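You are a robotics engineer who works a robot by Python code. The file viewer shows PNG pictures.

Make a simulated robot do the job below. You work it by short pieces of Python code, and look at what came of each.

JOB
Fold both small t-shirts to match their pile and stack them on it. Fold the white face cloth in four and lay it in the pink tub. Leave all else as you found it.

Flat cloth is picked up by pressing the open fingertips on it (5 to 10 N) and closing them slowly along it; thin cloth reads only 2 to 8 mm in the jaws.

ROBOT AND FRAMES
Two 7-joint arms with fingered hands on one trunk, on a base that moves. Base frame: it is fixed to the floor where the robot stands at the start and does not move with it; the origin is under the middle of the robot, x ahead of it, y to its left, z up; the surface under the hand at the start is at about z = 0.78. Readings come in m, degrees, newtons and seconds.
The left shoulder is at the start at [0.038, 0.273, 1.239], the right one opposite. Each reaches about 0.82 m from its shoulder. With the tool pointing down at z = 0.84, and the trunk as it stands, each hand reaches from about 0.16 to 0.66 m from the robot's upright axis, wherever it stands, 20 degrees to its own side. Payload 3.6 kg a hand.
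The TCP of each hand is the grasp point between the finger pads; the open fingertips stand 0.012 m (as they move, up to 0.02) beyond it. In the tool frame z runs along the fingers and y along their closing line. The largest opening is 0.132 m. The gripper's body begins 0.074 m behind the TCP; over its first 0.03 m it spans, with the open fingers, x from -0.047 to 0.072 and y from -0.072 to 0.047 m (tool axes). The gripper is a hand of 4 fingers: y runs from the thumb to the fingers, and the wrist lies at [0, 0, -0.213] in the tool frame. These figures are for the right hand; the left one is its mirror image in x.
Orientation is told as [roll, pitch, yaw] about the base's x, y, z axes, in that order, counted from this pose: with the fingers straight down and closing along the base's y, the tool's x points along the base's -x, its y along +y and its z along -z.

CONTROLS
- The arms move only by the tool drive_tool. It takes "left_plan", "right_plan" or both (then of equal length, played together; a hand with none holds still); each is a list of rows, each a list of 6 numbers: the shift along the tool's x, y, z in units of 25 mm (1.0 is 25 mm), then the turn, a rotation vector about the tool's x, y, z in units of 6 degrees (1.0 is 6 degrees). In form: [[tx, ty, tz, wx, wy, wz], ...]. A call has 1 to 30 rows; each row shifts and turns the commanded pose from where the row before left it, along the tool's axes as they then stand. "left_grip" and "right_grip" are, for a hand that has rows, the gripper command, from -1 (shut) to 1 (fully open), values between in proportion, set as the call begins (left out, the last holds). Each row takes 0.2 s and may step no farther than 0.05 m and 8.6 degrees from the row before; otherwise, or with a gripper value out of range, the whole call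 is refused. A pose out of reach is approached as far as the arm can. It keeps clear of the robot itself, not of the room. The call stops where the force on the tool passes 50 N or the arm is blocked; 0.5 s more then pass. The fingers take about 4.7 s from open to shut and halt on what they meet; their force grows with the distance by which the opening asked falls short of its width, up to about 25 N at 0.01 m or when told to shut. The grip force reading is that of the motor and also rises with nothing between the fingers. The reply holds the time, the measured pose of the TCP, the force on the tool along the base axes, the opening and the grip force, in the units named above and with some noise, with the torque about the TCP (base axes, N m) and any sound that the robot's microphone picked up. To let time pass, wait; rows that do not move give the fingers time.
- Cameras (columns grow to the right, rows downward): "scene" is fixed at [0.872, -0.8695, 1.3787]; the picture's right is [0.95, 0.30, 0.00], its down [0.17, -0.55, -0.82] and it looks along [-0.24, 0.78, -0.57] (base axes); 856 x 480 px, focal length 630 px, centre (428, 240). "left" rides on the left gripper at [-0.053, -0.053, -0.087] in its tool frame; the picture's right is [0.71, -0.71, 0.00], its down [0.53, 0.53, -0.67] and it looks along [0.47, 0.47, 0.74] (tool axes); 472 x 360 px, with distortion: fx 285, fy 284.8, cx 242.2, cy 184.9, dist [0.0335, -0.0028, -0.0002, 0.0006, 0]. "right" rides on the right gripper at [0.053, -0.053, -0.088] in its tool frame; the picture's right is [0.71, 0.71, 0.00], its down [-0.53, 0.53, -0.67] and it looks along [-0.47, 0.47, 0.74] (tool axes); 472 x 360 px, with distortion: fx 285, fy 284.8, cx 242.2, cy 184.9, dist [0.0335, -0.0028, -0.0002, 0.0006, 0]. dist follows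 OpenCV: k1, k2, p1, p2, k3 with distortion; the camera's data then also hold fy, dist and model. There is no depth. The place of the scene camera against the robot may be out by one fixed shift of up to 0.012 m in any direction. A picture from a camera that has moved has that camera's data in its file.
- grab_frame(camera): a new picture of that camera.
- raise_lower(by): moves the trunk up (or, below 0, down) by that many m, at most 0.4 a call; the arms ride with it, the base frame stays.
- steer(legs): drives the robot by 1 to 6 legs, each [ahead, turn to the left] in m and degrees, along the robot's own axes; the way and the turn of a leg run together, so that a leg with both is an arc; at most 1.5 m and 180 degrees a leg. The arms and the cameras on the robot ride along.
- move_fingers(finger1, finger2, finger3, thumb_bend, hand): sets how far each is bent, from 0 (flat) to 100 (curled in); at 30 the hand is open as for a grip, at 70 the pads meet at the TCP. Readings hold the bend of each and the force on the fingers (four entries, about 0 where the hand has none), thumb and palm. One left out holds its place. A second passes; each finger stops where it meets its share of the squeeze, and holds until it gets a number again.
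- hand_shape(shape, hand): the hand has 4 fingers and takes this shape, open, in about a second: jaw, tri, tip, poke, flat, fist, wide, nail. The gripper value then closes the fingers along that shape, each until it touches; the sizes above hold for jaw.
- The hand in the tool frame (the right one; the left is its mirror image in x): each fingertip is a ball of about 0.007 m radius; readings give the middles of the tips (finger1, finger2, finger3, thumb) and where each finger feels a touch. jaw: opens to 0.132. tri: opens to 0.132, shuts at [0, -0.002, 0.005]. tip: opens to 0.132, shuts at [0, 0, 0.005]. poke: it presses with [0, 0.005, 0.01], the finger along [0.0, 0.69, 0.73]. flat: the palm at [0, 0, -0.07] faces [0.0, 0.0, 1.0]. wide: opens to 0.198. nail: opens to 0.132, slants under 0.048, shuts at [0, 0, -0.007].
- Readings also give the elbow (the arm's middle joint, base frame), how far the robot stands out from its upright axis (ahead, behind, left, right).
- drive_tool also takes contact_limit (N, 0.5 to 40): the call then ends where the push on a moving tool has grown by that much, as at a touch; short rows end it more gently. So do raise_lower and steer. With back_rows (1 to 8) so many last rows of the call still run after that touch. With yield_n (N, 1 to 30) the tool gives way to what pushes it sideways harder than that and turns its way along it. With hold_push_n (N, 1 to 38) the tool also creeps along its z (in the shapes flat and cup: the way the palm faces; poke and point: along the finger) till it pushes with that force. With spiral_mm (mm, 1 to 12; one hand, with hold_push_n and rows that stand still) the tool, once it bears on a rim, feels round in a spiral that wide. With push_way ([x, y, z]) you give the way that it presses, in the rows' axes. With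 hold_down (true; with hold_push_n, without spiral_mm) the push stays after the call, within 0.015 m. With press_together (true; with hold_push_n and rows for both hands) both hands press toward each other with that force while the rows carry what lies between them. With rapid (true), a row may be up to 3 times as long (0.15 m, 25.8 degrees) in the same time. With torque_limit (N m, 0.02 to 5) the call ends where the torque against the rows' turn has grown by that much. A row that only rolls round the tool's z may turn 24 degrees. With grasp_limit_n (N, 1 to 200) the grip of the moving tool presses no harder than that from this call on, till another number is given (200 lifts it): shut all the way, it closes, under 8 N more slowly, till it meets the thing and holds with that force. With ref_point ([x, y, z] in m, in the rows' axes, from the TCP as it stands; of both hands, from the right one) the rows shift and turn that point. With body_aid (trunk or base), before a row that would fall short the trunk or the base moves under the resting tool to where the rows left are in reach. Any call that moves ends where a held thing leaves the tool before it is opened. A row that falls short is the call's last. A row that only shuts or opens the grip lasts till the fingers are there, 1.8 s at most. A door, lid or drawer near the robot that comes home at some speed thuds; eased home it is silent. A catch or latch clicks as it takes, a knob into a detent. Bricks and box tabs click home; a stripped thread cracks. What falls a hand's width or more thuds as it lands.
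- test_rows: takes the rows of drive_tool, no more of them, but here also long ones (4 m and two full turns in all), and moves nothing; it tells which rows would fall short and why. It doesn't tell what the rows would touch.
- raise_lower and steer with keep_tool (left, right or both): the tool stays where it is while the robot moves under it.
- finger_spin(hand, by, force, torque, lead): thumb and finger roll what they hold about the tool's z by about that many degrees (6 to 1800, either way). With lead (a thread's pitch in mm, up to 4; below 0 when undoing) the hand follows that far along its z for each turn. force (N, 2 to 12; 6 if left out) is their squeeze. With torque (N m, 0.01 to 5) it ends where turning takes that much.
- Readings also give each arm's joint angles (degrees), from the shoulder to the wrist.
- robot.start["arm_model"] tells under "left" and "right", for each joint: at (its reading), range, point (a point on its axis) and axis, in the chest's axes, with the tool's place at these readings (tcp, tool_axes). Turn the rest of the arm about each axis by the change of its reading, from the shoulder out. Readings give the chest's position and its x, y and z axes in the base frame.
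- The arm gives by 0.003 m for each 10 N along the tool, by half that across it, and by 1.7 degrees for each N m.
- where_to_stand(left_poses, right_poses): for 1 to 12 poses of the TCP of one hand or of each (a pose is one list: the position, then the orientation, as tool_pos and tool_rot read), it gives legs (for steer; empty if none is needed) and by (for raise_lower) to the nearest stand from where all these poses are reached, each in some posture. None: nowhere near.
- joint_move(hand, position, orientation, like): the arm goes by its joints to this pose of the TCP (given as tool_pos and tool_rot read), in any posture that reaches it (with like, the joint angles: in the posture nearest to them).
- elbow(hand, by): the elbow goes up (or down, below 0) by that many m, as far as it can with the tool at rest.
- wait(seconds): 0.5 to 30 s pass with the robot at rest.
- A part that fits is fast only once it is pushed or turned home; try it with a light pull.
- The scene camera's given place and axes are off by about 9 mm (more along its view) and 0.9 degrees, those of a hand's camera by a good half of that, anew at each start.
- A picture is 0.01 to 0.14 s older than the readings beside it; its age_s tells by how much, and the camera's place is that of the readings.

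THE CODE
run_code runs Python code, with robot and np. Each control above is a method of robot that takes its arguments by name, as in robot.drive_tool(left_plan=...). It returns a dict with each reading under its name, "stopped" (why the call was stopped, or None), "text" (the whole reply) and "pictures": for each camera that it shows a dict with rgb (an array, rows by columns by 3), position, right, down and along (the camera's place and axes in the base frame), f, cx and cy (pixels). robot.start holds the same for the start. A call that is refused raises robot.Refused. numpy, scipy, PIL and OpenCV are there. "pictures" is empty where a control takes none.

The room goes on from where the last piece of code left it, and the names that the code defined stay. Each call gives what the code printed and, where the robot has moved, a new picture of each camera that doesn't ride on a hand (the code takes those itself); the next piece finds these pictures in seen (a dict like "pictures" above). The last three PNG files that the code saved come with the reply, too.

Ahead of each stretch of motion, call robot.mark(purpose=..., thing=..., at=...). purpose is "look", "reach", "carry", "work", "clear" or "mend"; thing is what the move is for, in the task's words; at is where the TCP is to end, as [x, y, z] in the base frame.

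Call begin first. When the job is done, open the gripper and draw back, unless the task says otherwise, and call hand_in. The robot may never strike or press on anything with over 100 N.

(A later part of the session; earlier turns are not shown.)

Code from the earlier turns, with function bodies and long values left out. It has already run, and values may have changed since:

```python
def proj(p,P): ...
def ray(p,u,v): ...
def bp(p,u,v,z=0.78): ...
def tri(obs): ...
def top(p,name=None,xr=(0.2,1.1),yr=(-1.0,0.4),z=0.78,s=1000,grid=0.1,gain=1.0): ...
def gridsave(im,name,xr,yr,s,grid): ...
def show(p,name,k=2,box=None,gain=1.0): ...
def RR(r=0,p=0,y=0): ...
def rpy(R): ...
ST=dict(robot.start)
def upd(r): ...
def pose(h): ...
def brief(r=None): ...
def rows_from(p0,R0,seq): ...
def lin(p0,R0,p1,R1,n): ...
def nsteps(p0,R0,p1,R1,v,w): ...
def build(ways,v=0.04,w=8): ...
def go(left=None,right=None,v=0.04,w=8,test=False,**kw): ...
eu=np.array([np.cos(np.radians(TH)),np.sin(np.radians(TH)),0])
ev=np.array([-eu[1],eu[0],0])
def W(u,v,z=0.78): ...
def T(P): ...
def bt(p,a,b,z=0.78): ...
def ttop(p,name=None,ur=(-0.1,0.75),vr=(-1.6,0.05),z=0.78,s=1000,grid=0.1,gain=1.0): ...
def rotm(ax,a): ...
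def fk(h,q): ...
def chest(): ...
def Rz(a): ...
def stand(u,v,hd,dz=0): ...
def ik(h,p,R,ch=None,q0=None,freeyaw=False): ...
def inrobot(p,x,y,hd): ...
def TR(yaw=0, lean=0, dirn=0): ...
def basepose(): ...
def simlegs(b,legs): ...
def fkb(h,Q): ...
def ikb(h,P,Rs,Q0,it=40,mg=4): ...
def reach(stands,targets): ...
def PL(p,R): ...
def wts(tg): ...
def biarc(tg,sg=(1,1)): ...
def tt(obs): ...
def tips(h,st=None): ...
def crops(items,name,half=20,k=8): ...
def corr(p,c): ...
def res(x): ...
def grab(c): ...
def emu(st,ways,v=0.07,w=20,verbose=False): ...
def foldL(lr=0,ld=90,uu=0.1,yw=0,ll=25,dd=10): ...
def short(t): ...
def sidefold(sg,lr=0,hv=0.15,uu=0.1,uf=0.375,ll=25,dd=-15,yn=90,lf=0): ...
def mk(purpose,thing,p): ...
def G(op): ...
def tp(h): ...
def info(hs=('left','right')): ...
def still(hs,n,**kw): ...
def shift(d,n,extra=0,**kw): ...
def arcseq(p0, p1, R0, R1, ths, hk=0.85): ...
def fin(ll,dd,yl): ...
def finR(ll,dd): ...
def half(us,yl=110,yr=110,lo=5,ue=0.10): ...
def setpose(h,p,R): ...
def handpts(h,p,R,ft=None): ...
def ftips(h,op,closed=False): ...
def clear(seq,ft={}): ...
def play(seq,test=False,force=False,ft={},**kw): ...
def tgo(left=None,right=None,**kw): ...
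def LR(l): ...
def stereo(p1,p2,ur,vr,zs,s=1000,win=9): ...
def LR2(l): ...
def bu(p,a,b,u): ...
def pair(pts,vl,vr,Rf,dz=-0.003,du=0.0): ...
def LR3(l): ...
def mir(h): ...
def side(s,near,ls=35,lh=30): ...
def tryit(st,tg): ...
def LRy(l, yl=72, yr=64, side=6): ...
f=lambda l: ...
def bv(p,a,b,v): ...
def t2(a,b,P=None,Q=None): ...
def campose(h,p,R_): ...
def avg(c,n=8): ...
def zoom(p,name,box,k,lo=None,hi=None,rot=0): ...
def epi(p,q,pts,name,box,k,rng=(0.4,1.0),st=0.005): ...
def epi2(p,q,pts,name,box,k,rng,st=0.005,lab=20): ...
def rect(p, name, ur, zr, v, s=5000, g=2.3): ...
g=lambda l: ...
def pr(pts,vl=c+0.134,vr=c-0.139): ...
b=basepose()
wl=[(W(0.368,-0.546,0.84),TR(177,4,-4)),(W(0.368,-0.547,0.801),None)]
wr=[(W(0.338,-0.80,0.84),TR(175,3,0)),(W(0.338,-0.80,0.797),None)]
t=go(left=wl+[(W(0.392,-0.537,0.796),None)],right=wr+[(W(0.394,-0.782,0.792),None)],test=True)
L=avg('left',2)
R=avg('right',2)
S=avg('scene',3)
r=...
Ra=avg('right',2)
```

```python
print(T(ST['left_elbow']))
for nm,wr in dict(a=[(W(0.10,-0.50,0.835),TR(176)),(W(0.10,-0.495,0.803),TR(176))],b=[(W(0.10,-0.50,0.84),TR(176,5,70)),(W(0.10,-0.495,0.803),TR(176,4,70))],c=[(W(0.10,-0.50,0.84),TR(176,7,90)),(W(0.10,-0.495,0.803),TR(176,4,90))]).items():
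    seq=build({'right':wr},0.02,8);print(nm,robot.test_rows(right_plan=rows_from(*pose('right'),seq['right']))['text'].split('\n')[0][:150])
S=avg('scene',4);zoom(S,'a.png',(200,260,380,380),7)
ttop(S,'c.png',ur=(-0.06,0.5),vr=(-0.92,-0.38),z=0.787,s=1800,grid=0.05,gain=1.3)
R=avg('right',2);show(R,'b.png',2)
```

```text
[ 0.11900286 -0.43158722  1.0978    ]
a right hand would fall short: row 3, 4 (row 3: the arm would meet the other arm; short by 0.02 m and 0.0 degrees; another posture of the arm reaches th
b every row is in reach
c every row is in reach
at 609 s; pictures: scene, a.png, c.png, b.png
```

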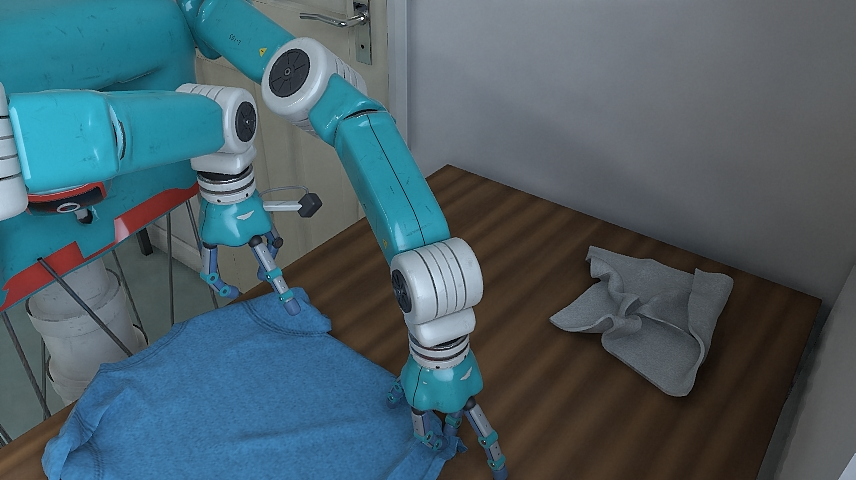

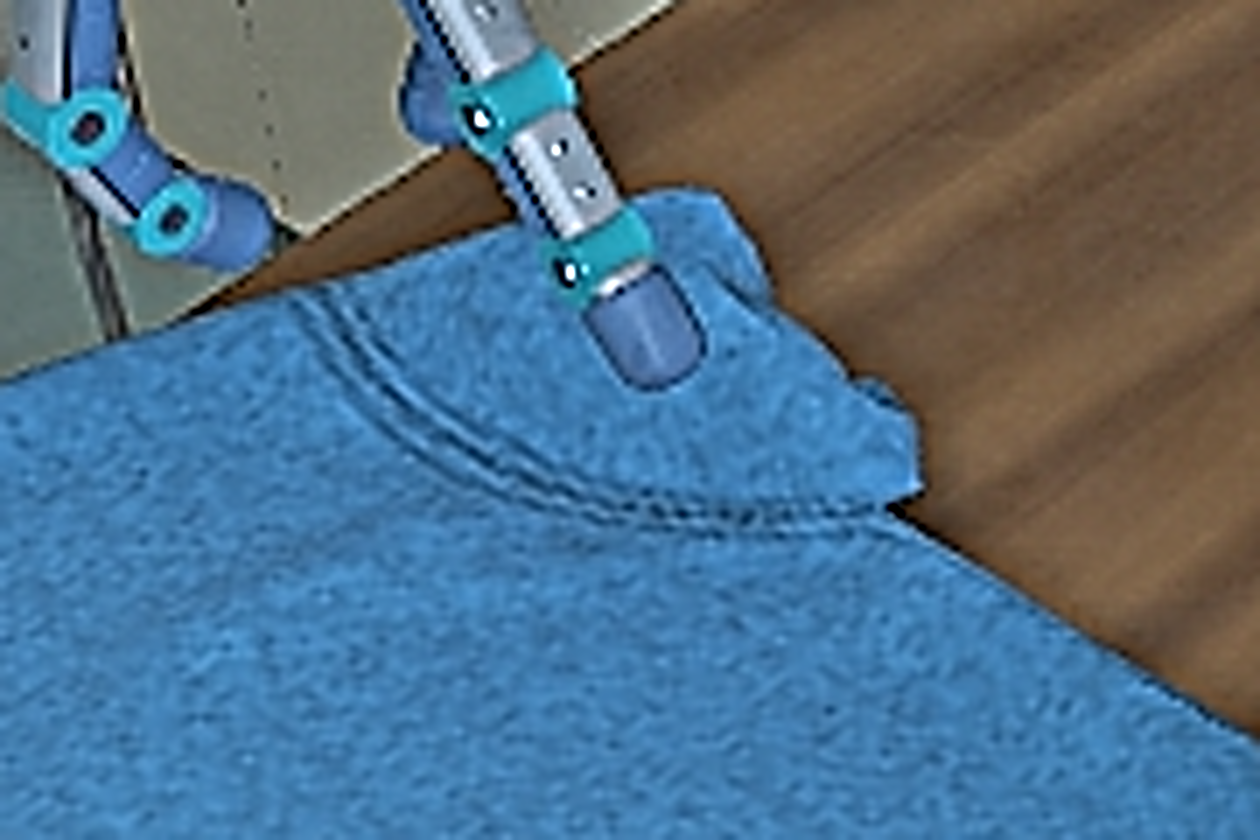

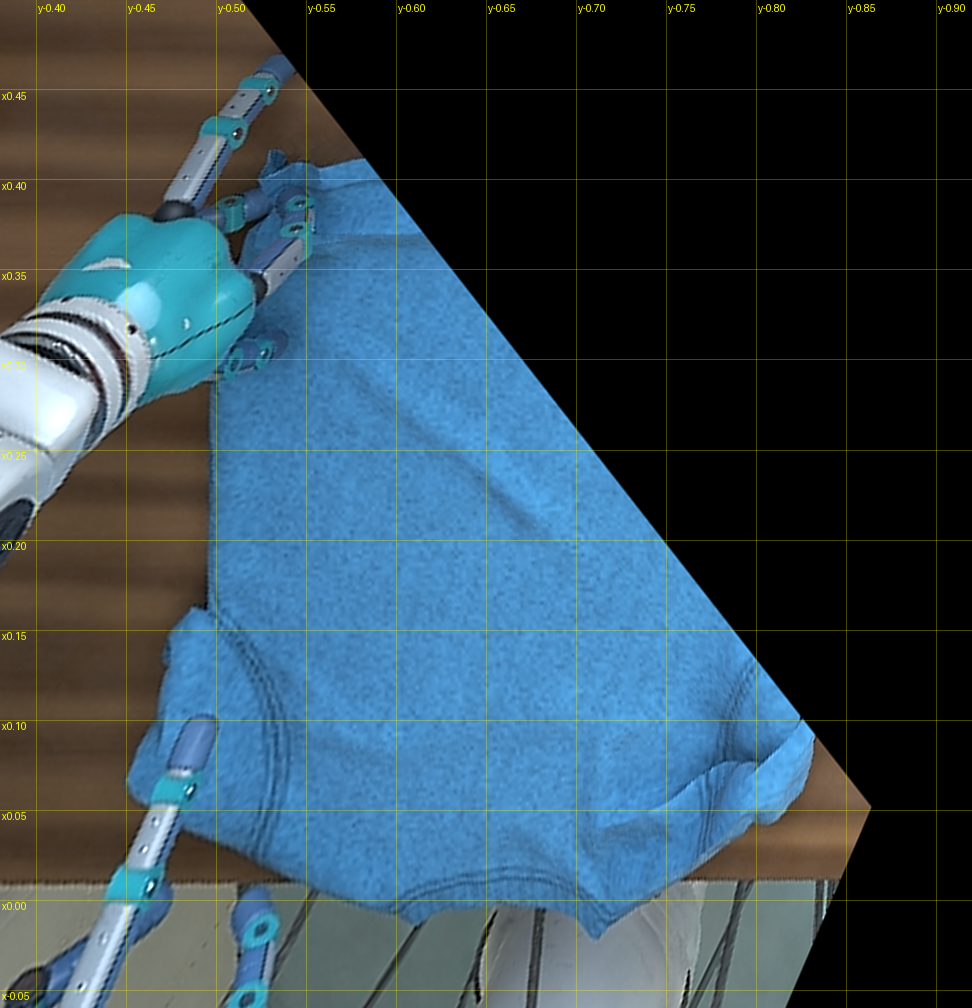

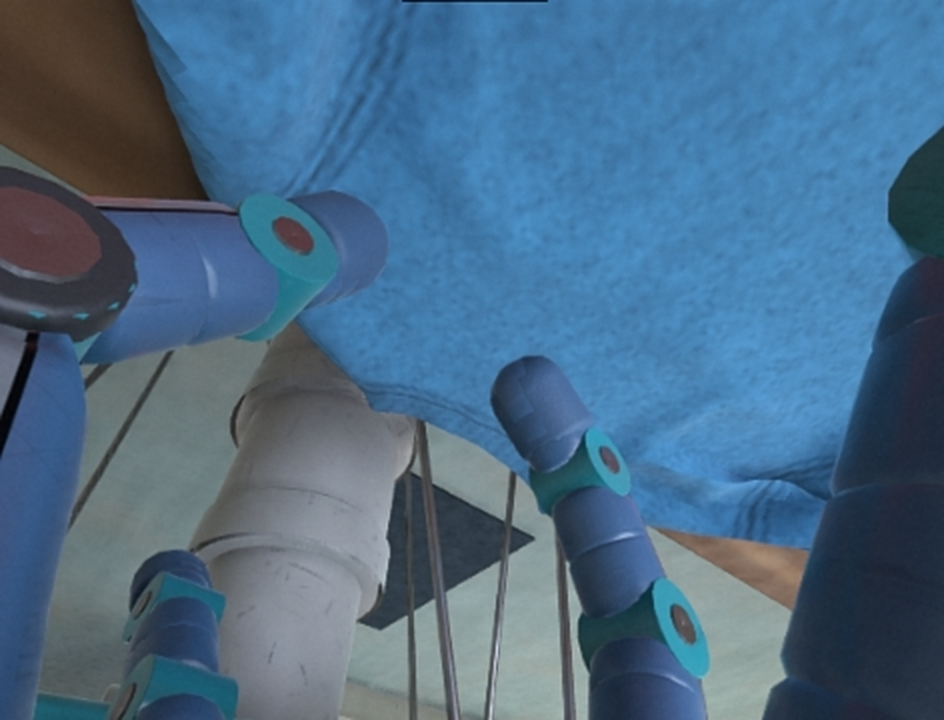

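```python
wr=[(W(0.097,-0.506,0.84),TR(176,5,70)),(W(0.097,-0.501,0.803),TR(176,3,80))]
r=tgo(right=wr,v=[0.025,0.016])
r=still(['right'],7,hold_push_n=6);info(['right'])
r=shift({'right':-0.008*ev},5,extra=3,hold_push_n=6,right_grip=-1);info(['right'])
mk('work','blue t-shirt',W(0.388,-0.607,0.81))
ap=dict(left=[(W(0.389,-0.538,0.818),TR(177,7,20)),(W(0.388,-0.555,0.83),TR(177,11,25))],right=[(W(0.097,-0.518,0.835),TR(176,10,90)),(W(0.097,-0.555,0.856),TR(176,20,90))])
land=dict(left=[(W(0.387,-0.585,0.826),TR(177,27,68)),(W(0.386,-0.606,0.81),TR(177,36,74))],right=[(W(0.097,-0.60,0.848),TR(176,32,90)),(W(0.097,-0.634,0.822),TR(176,40,90))])
print(short(emu((-0.19,-0.635,-14,-0.096),{h:ap[h][-1:]+land[h] for h in ap},v=0.04,w=8)))
r=tgo(**ap,v=0.016,w=5);info()
R=avg('right',2);L=avg('left',2);show(L,'a.png',2,gain=1.2);show(R,'b.png',2)
```

```text
clear hands 0.111 lowL 0.782 lowR 0.789 wall 0.429 back 0.218
right [ 0.0976 -0.4997  0.7916] F [-1.0, -0.5, 6.5] gap 0.0307 gf 0.0 ff [0.1, 0.0, 0.0, 0.1, 0.0, 0.1] j [ 98   3 -97  89 -90  62  29]
right [ 0.0971 -0.5069  0.7921] F [0.5, 1.2, 4.8] gap 0.0048 gf 25.4 ff [0.0, 0.0, 0.0, 0.0, 0.0, 0.0] j [ 98   4 -97  91 -91  62  30]
(11 rows) every row is in reach
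clear hands 0.116 lowL 0.784 lowR 0.785 wall 0.438 back 0.218
left [ 0.3889 -0.5554  0.8284] F [-0.3, 0.3, -0.5] gap 0.0 gf 24.9 ff [0.0, 0.0, 0.0, 0.0, 0.1, 0.0] j [ 105    4 -124   44  -53   57  128]
right [ 0.0979 -0.5554  0.8537] F [0.5, 0.9, -0.3] gap 0.0048 gf 24.8 ff [0.0, 0.0, 0.1, 0.1, 0.0, 0.1] j [  98   25  -94  118 -106   52   42]
at 617 s; pictures: scene, a.png, b.png
```

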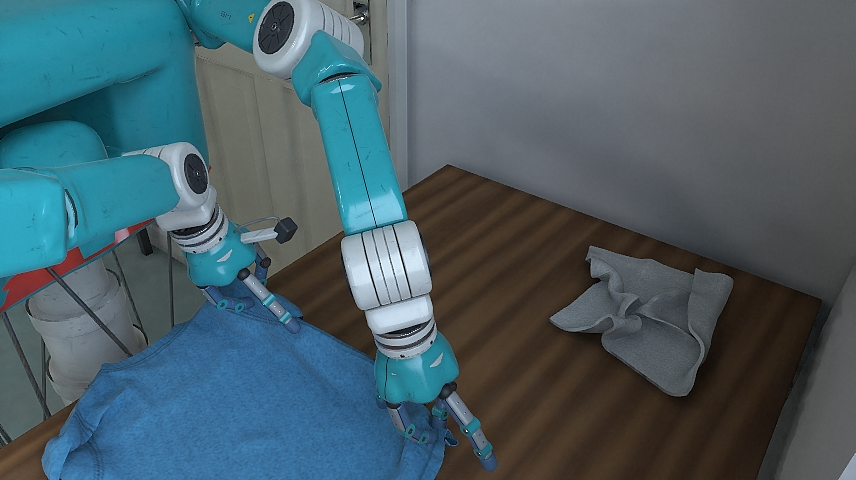

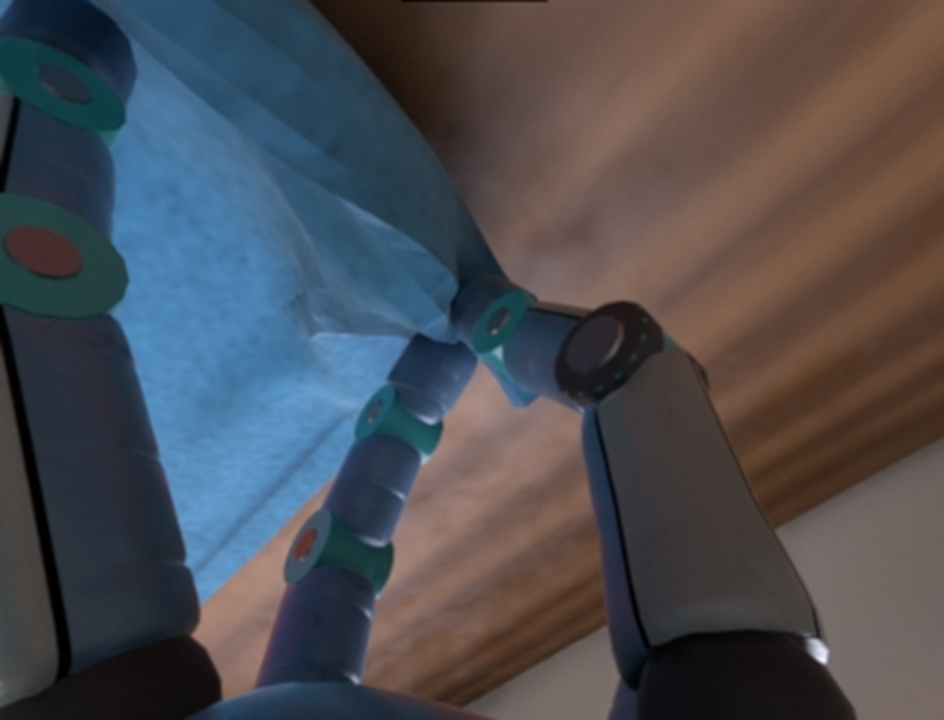

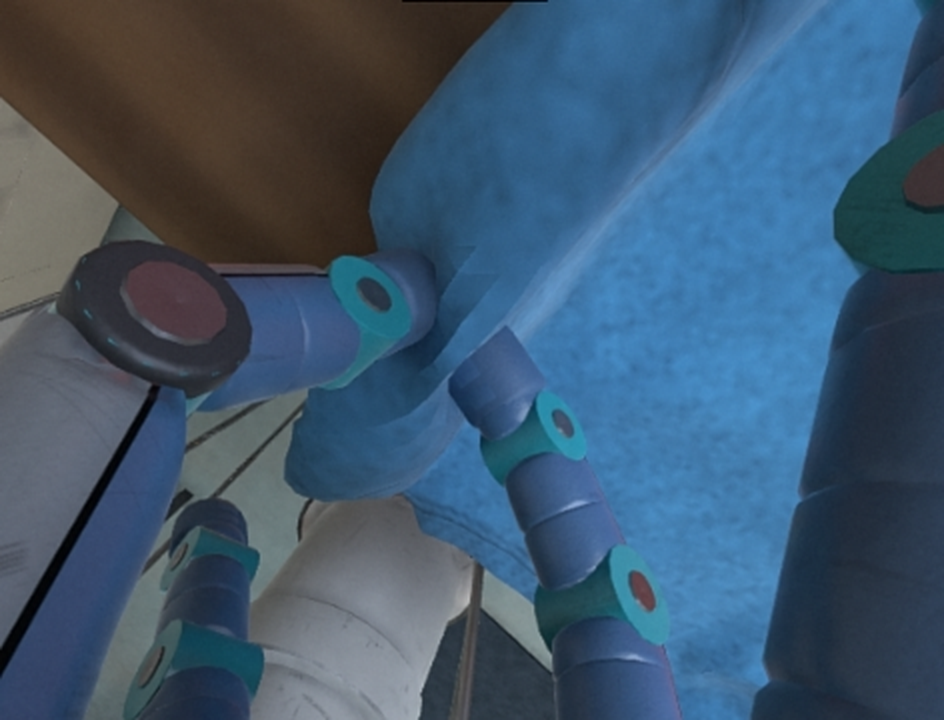

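```python
r=upd(robot.steer(legs=[[0,-24]],keep_tool='both'));print(r['stopped'],basepose());info()
r=tgo(**land,v=0.018,w=5);info()
R=avg('right',2);L=avg('left',2);S=avg('scene',3);show(L,'a.png',2,gain=1.2);show(R,'b.png',2)
ttop(S,'c.png',ur=(-0.06,0.5),vr=(-0.92,-0.38),z=0.79,s=1800,grid=0.05,gain=1.3)
```

```text
None [ -0.18787131  -0.63031905 -14.2       ]
left [ 0.3848 -0.5531  0.8283] F [-0.1, 0.4, -0.1] gap 0.0 gf 24.7 ff [0.2, 0.1, 0.1, 0.0, 0.0, 0.0] j [ 116   32 -142   88  -59   36  155]
right [ 0.0941 -0.5535  0.8534] F [1.2, 0.2, 0.2] gap 0.0048 gf 25.0 ff [0.0, 0.1, 0.0, 0.1, 0.0, 0.1] j [100   8 -90 102 -93  51  14]
clear hands 0.114 lowL 0.789 lowR 0.806 wall 0.480 back 0.221
left [ 0.3861 -0.6055  0.8104] F [0.1, 0.5, -0.1] gap 0.0 gf 24.7 ff [0.0, 0.0, 0.0, 0.0, 0.1, 0.1] j [ 101    8 -130   51  -68   80  155]
right [ 0.0969 -0.6342  0.8227] F [2.6, 0.7, 0.1] gap 0.0051 gf 25.5 ff [0.0, 0.0, 0.0, 0.0, 0.0, 0.1] j [  84   31  -96  117 -108   31    7]
at 624 s; pictures: scene, a.png, b.png, c.png
```

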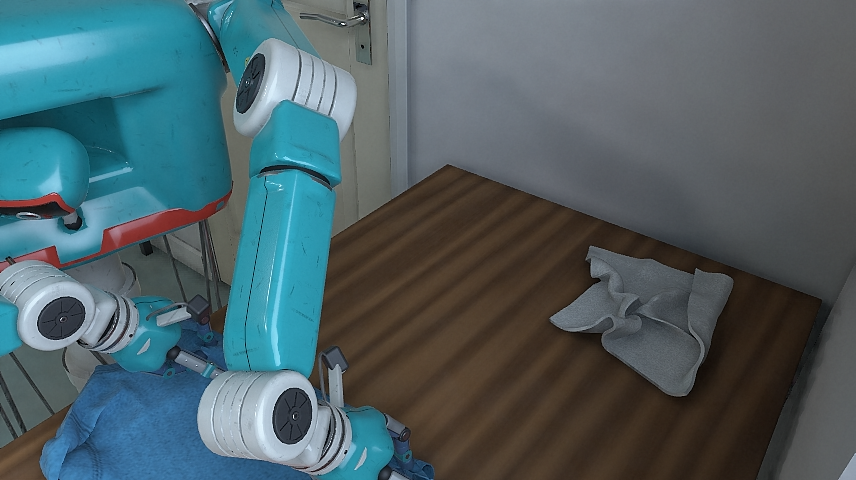

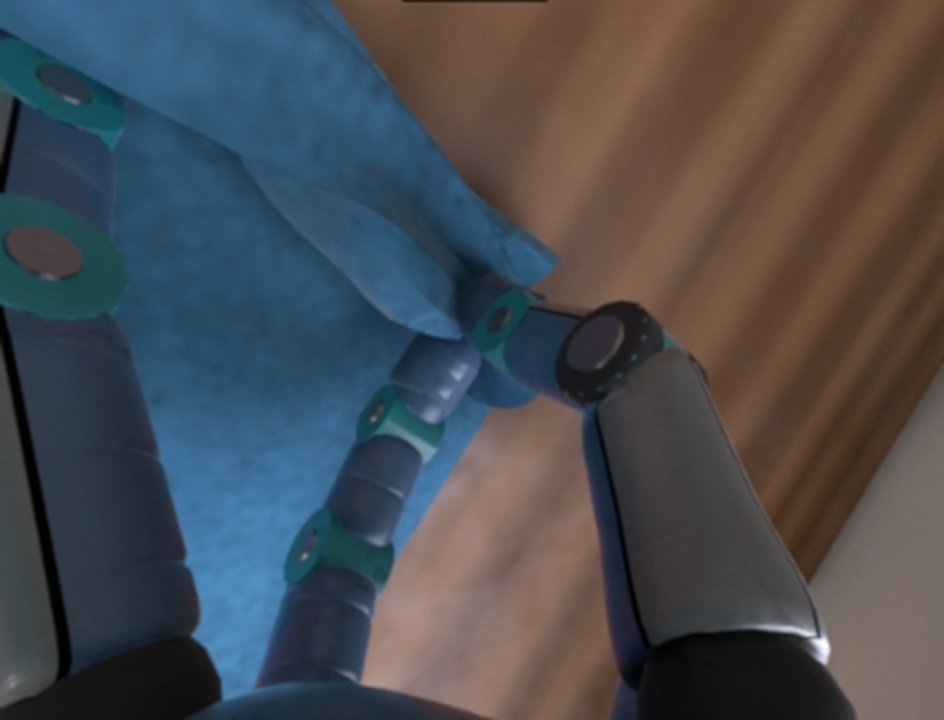

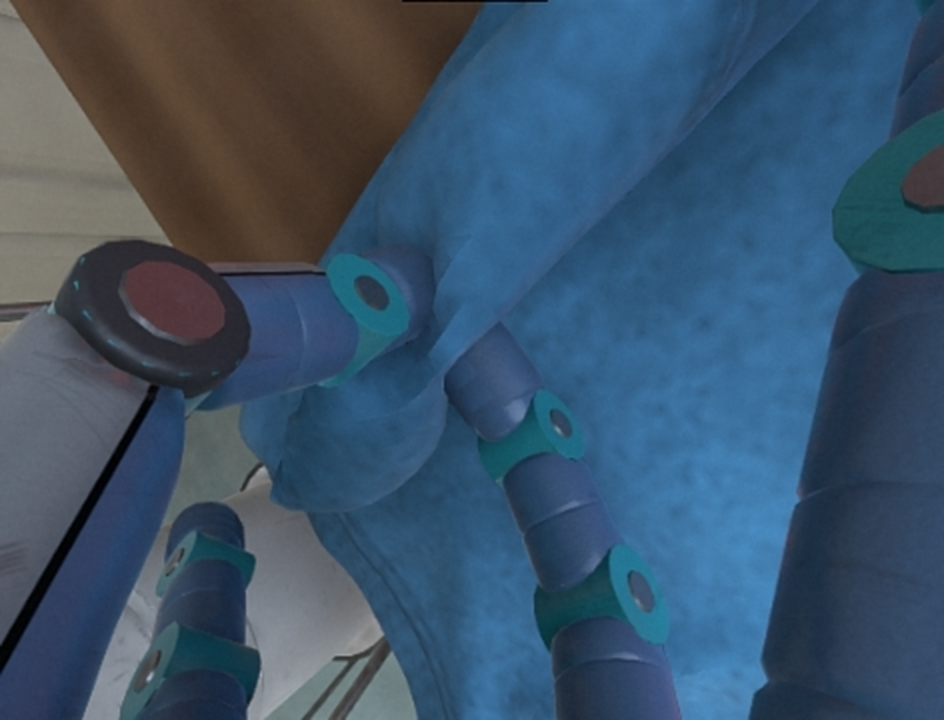

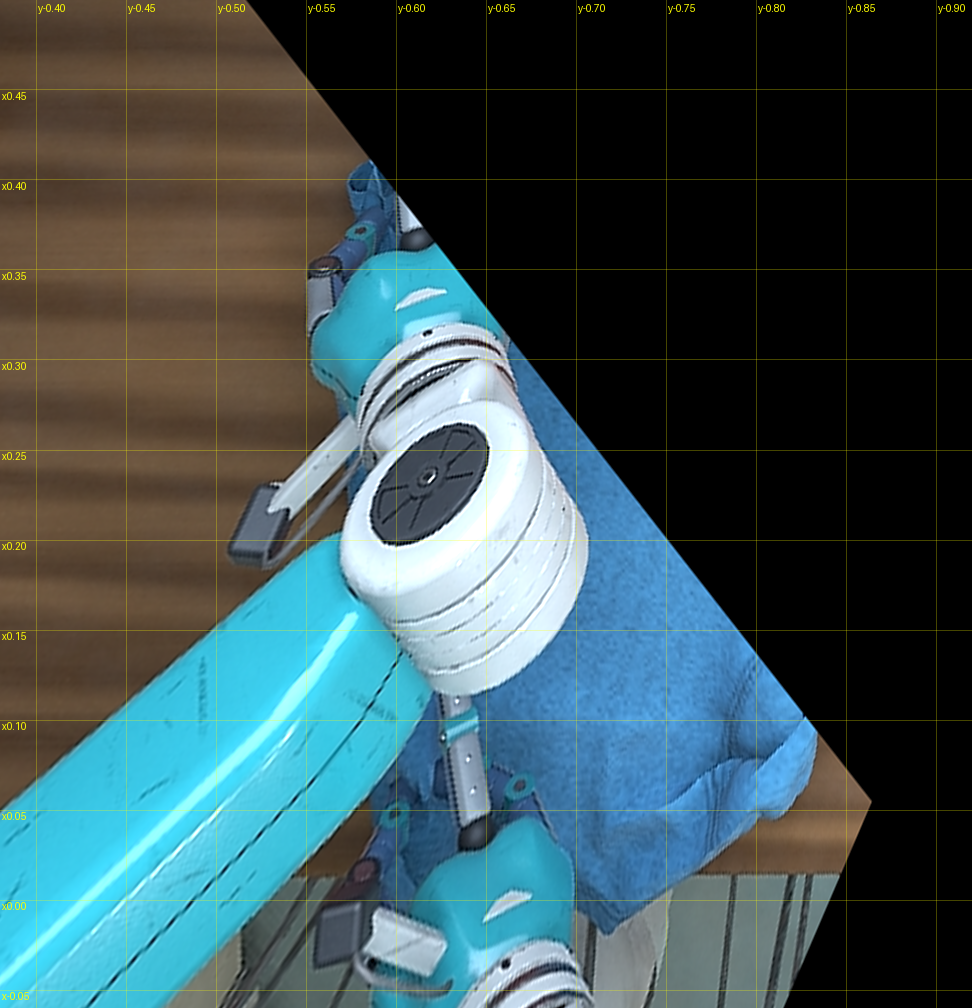

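```python
for z in (0.79,0.80):
    print(z,'L edge',[bt(L,a/2,b/2,z)[:2].round(3) for a,b in [(332,2),(400,105),(470,190),(555,258)]],'L inner',[bt(L,a/2,b/2,z)[:2].round(3) for a,b in [(2,30),(240,155),(400,322)]])
    print(z,'R edge',[bt(R,a/2,b/2,z)[:2].round(3) for a,b in [(482,2),(400,140),(328,255),(242,420)]],'neck',[bt(R,a/2,b/2,z)[:2].round(3) for a,b in [(320,530),(415,710)]])
print(T(L['position']),T(R['position']))
zoom(S,'a.png',(130,280,460,480),4)
```

```text
0.79 L edge [array([ 0.336, -0.564]), array([ 0.355, -0.569]), array([ 0.378, -0.573]), array([ 0.408, -0.572])] L inner [array([ 0.303, -0.599]), array([ 0.336, -0.595]), array([ 0.38 , -0.606])]
0.79 R edge [array([ 0.13 , -0.577]), array([ 0.099, -0.581]), array([ 0.063, -0.584]), array([-0.002, -0.596])] neck [array([ 0.002, -0.639]), array([-0.005, -0.697])]
0.8 L edge [array([ 0.335, -0.567]), array([ 0.352, -0.572]), array([ 0.373, -0.576]), array([ 0.4  , -0.575])] L inner [array([ 0.305, -0.6  ]), array([ 0.335, -0.596]), array([ 0.375, -0.606])]
0.8 R edge [array([ 0.132, -0.584]), array([ 0.103, -0.587]), array([ 0.071, -0.59 ]), array([ 0.012, -0.601])] neck [array([ 0.015, -0.64 ]), array([ 0.008, -0.693])]
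[ 0.32149543 -0.60445279  0.90709655] [ 0.14878471 -0.65248703  0.90197401]
at 624 s; pictures: a.png
```

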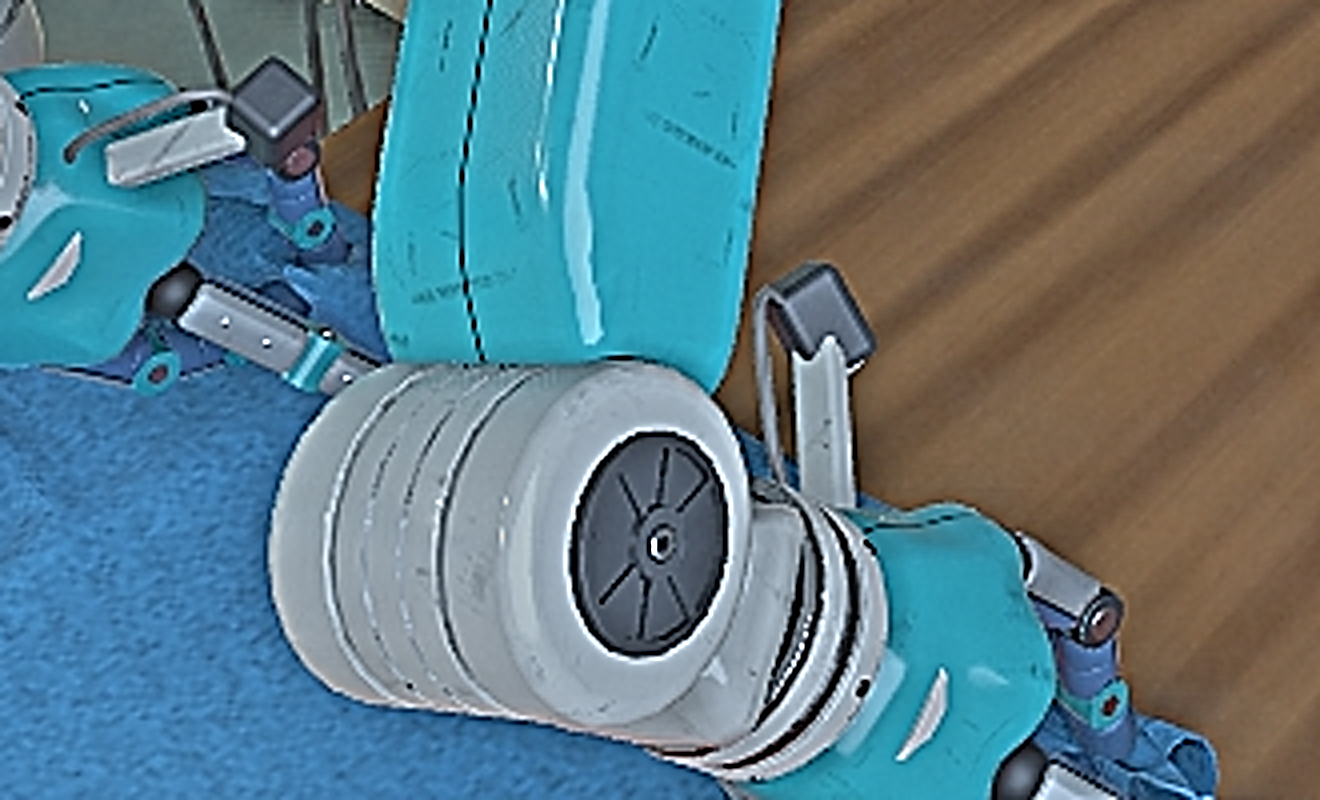

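```python
r=tgo(left=[(W(0.386,-0.607,0.808),None)],right=[(W(0.097,-0.624,0.815),None)],v=0.008)
mk('clear','blue t-shirt',W(0.3,-0.66,0.92))
r=still(['left','right'],4,left_grip=G(0.022),right_grip=G(0.028))
wl=[(W(0.386,-0.636,0.812),TR(177,33,70)),(W(0.375,-0.645,0.85),TR(165,22,55)),(W(0.28,-0.60,0.92),TR(110,6,20))]
wr=[(W(0.097,-0.655,0.822),TR(176,36,90)),(W(0.10,-0.675,0.86),TR(160,25,90)),(W(0.15,-0.85,0.92),TR(105,6,90))]
r=tgo(left=wl,right=wr,v=[0.01,0.02,0.035],w=8.2);info()
R=avg('right',2);L=avg('left',2);S=avg('scene',3);show(L,'a.png',2,gain=1.2);show(R,'b.png',2)
ttop(S,'c.png',ur=(-0.06,0.5),vr=(-0.92,-0.38),z=0.79,s=1800,grid=0.05,gain=1.3)
```

```text
clear hands 0.110 lowL 0.787 lowR 0.799 wall 0.576 back 0.222
clear hands 0.065 lowL 0.786 lowR 0.789 wall 0.502 back 0.204
left [ 0.2801 -0.5997  0.9196] F [-0.1, 0.2, -0.2] gap 0.023 gf 0.0 ff [0.0, 0.0, 0.0, 0.0, 0.0, 0.0] j [ 117   46 -114  107  -73   59  108]
right [ 0.1496 -0.8504  0.921 ] F [0.2, 0.2, -0.3] gap 0.0282 gf 0.0 ff [0.0, 0.1, 0.0, 0.0, 0.0, 0.0] j [104  54 -96 118 -76  64  51]
at 630 s; pictures: scene, a.png, b.png, c.png
```

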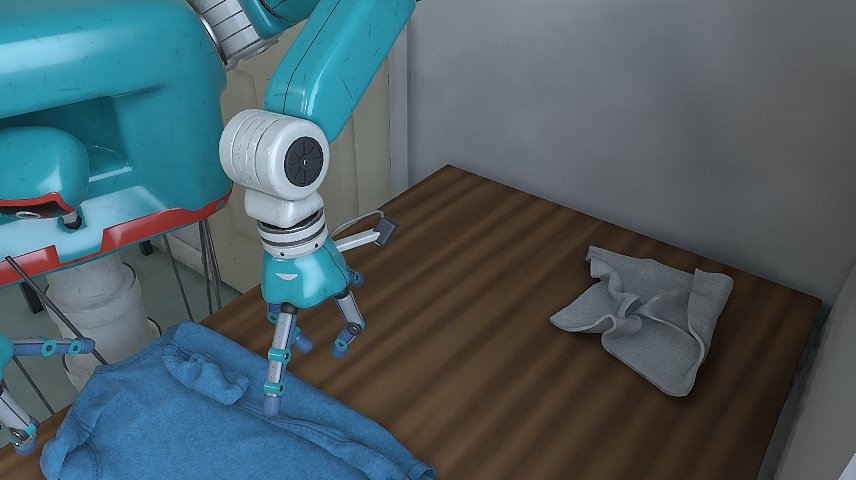

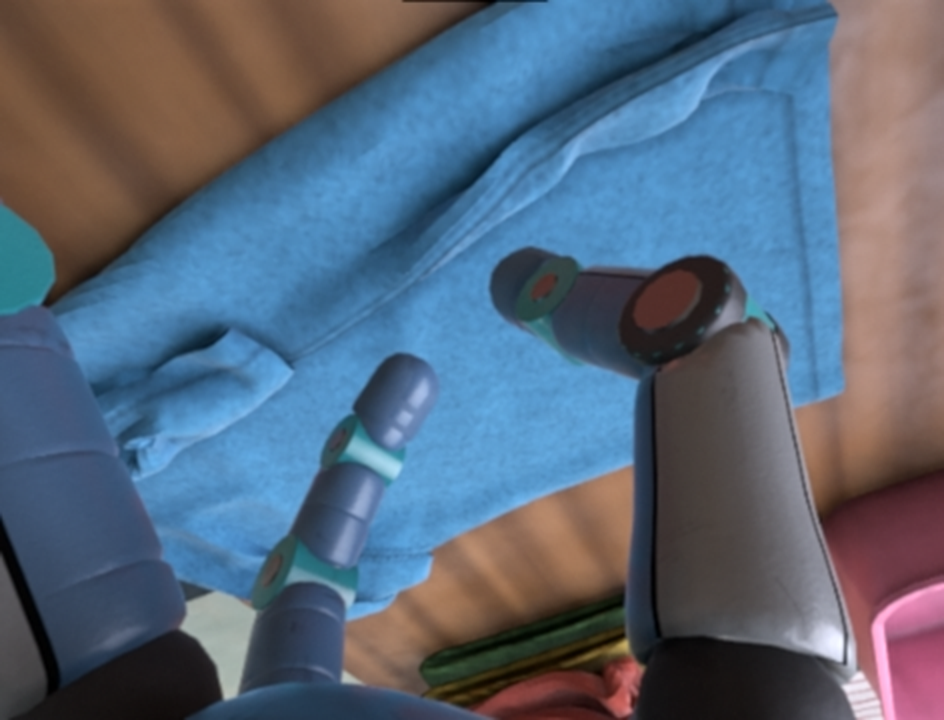

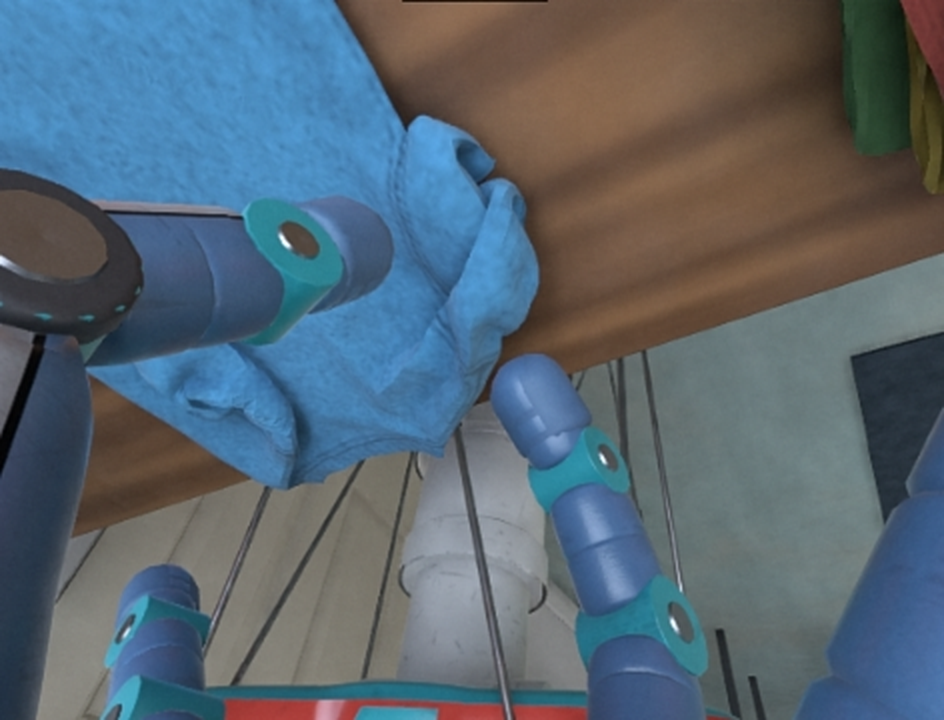

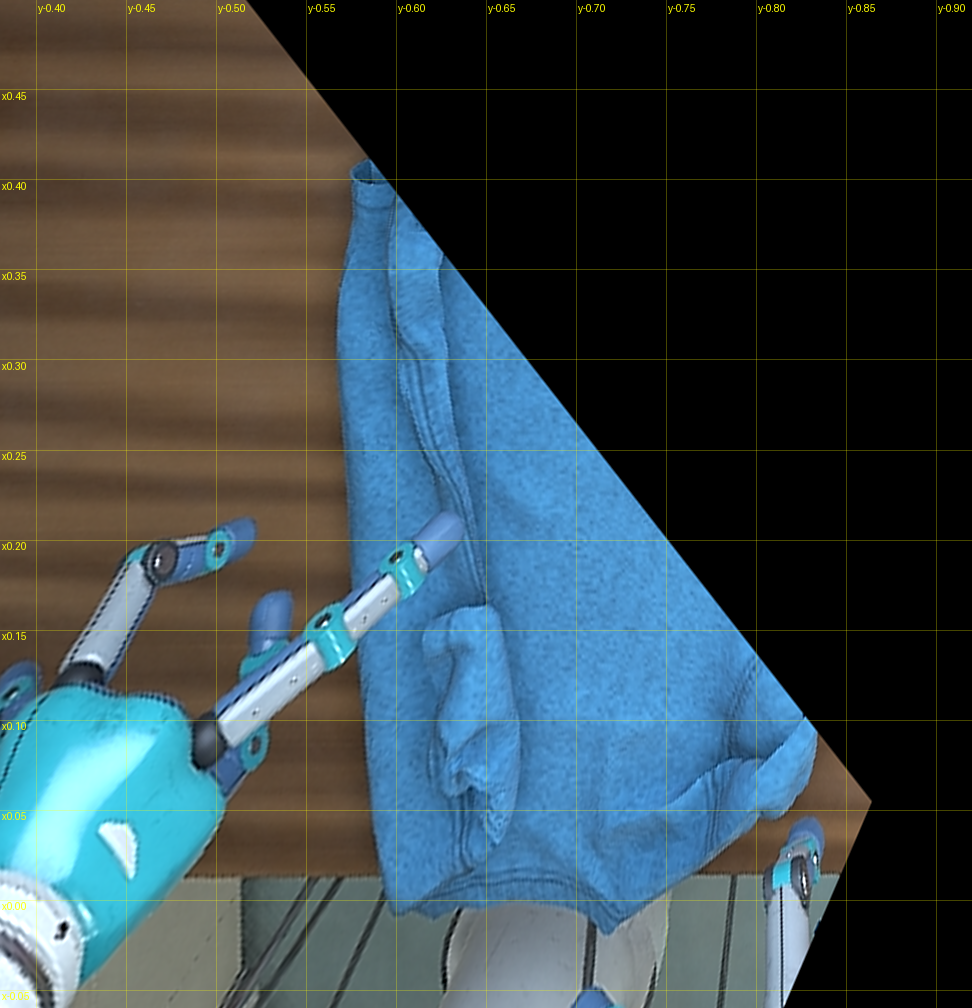

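```python
mk('work','blue t-shirt',W(0.325,-0.66,0.807))
ft={'left':ftips('left',0.055)}
wl=[(W(0.325,-0.578,0.85),TR(92,2,0)),(W(0.325,-0.578,0.808),TR(90,1,0))]
r=tgo(left=wl,v=[0.03,0.016],left_grip=G(0.055),ft=ft)
r=tgo(left=[(W(0.325,-0.62,0.807),None),(W(0.325,-0.66,0.809),None)],v=0.012);info(['left'])
wl=[(W(0.30,-0.655,0.85),TR(90)),(W(0.17,-0.60,0.862),TR(90)),(W(0.108,-0.597,0.85),TR(90))]
wr=[(W(0.17,-0.86,0.925),TR(95,5,60)),(W(0.25,-0.86,0.925),TR(60,4,30)),(W(0.32,-0.84,0.91),TR(30,4,0))]
r=tgo(left=wl,right=wr,v=0.03,w=8.2,left_grip=G(0.05));info()
L=avg('left',2);S=avg('scene',3);R=avg('right',2);show(L,'a.png',2,gain=1.2);show(R,'b.png',2)
ttop(S,'c.png',ur=(-0.06,0.5),vr=(-0.92,-0.38),z=0.79,s=1800,grid=0.05,gain=1.3)
```

```text
clear hands 0.157 lowL 0.795 lowR 0.906 wall 0.476 back 0.285
clear hands 0.146 lowL 0.794 lowR 0.905 wall 0.478 back 0.284
left [ 0.3247 -0.6603  0.8092] F [0.3, 0.4, -0.1] gap 0.055 gf 0.1 ff [0.1, 0.0, 0.0, 0.1, 0.1, 0.1] j [ 100   30 -111   80  -72   57   76]
clear hands 0.070 lowL 0.803 lowR 0.895 wall 0.493 back 0.280
left [ 0.1081 -0.5968  0.8496] F [-0.1, 0.4, -0.2] gap 0.049 gf 0.0 ff [0.1, 0.1, 0.1, 0.1, 0.0, 0.0] j [ 115   36 -115  133  -93   47  128]
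right [ 0.3206 -0.8399  0.9102] F [-0.1, 0.2, -0.4] gap 0.0282 gf 0.1 ff [0.0, 0.1, 0.0, 0.0, 0.0, 0.0] j [ 104   31 -100   73  -71   69  104]
at 636 s; pictures: scene, a.png, b.png, c.png
```

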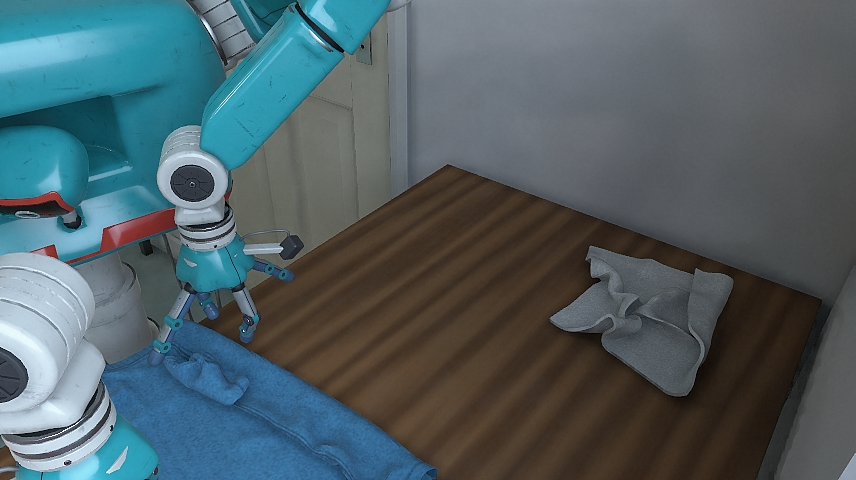

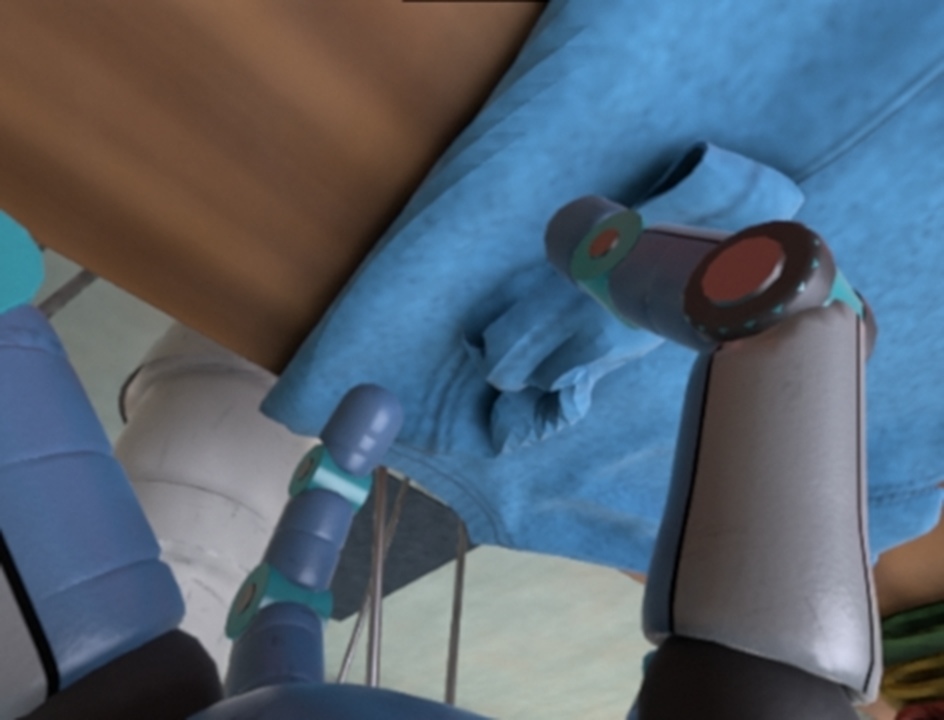

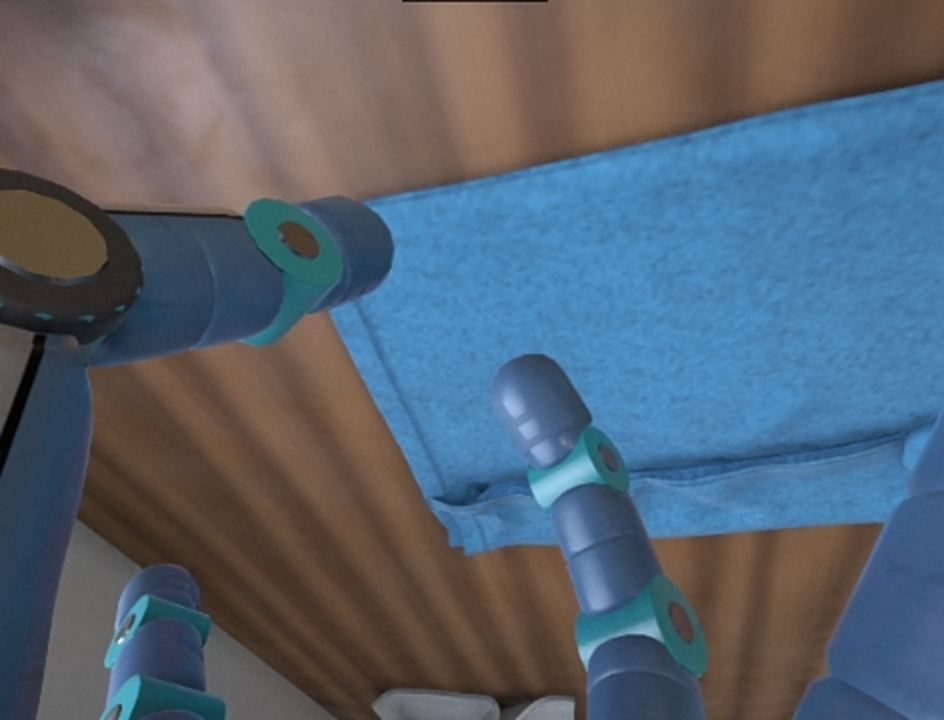

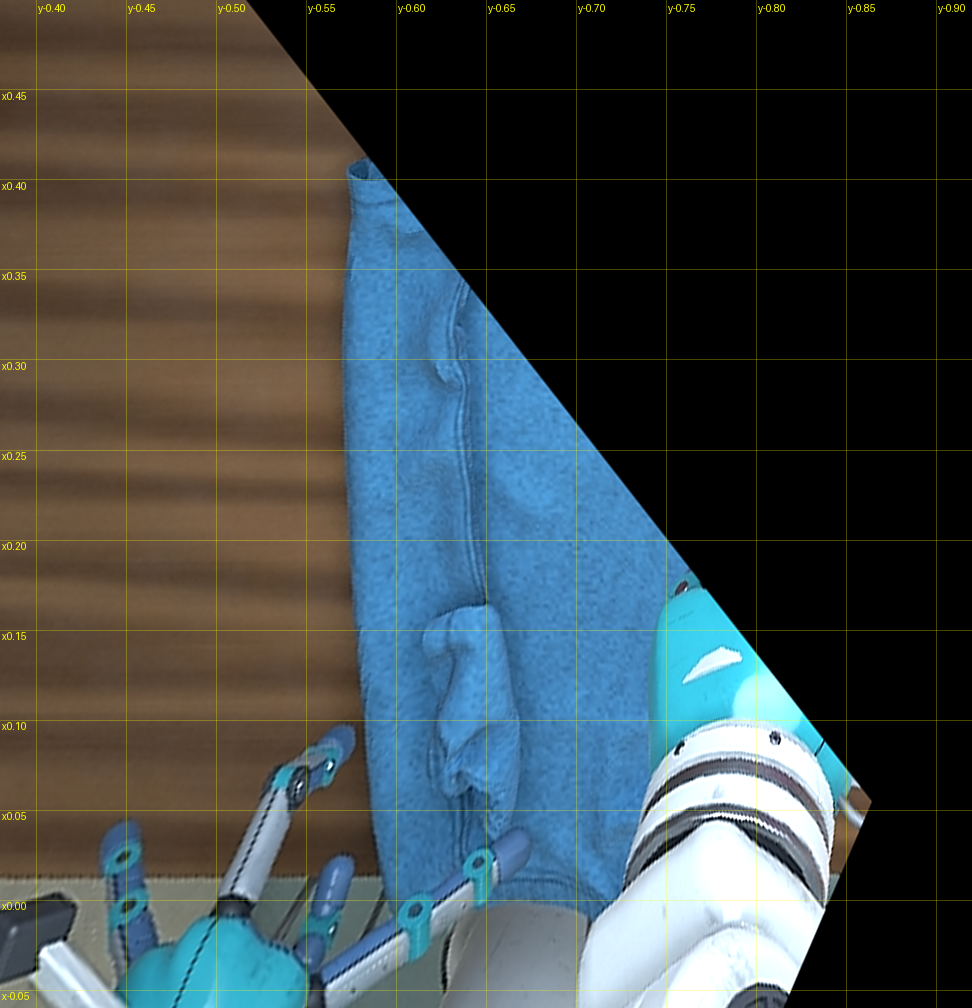

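```python
mk('work','blue t-shirt',W(0.11,-0.725,0.806))
r=tgo(left=[(W(0.11,-0.606,0.811),TR(90)),(W(0.11,-0.64,0.807),TR(86)),(W(0.113,-0.69,0.806),TR(76))],v=[0.016,0.012,0.012]);info(['left'])
L=avg('left',2);S=avg('scene',3);show(L,'a.png',2,gain=1.2)
zoom(S,'c.png',(0,280,330,480),4)
```

```text
clear hands 0.129 lowL 0.793 lowR 0.895 wall 0.494 back 0.280
left [ 0.1126 -0.6899  0.8055] F [0.0, 0.3, -0.1] gap 0.049 gf 0.2 ff [0.0, 0.1, 0.0, 0.0, 0.1, 0.0] j [ 109   20 -111  113  -88   49  110]
at 639 s; pictures: scene, a.png, c.png
```

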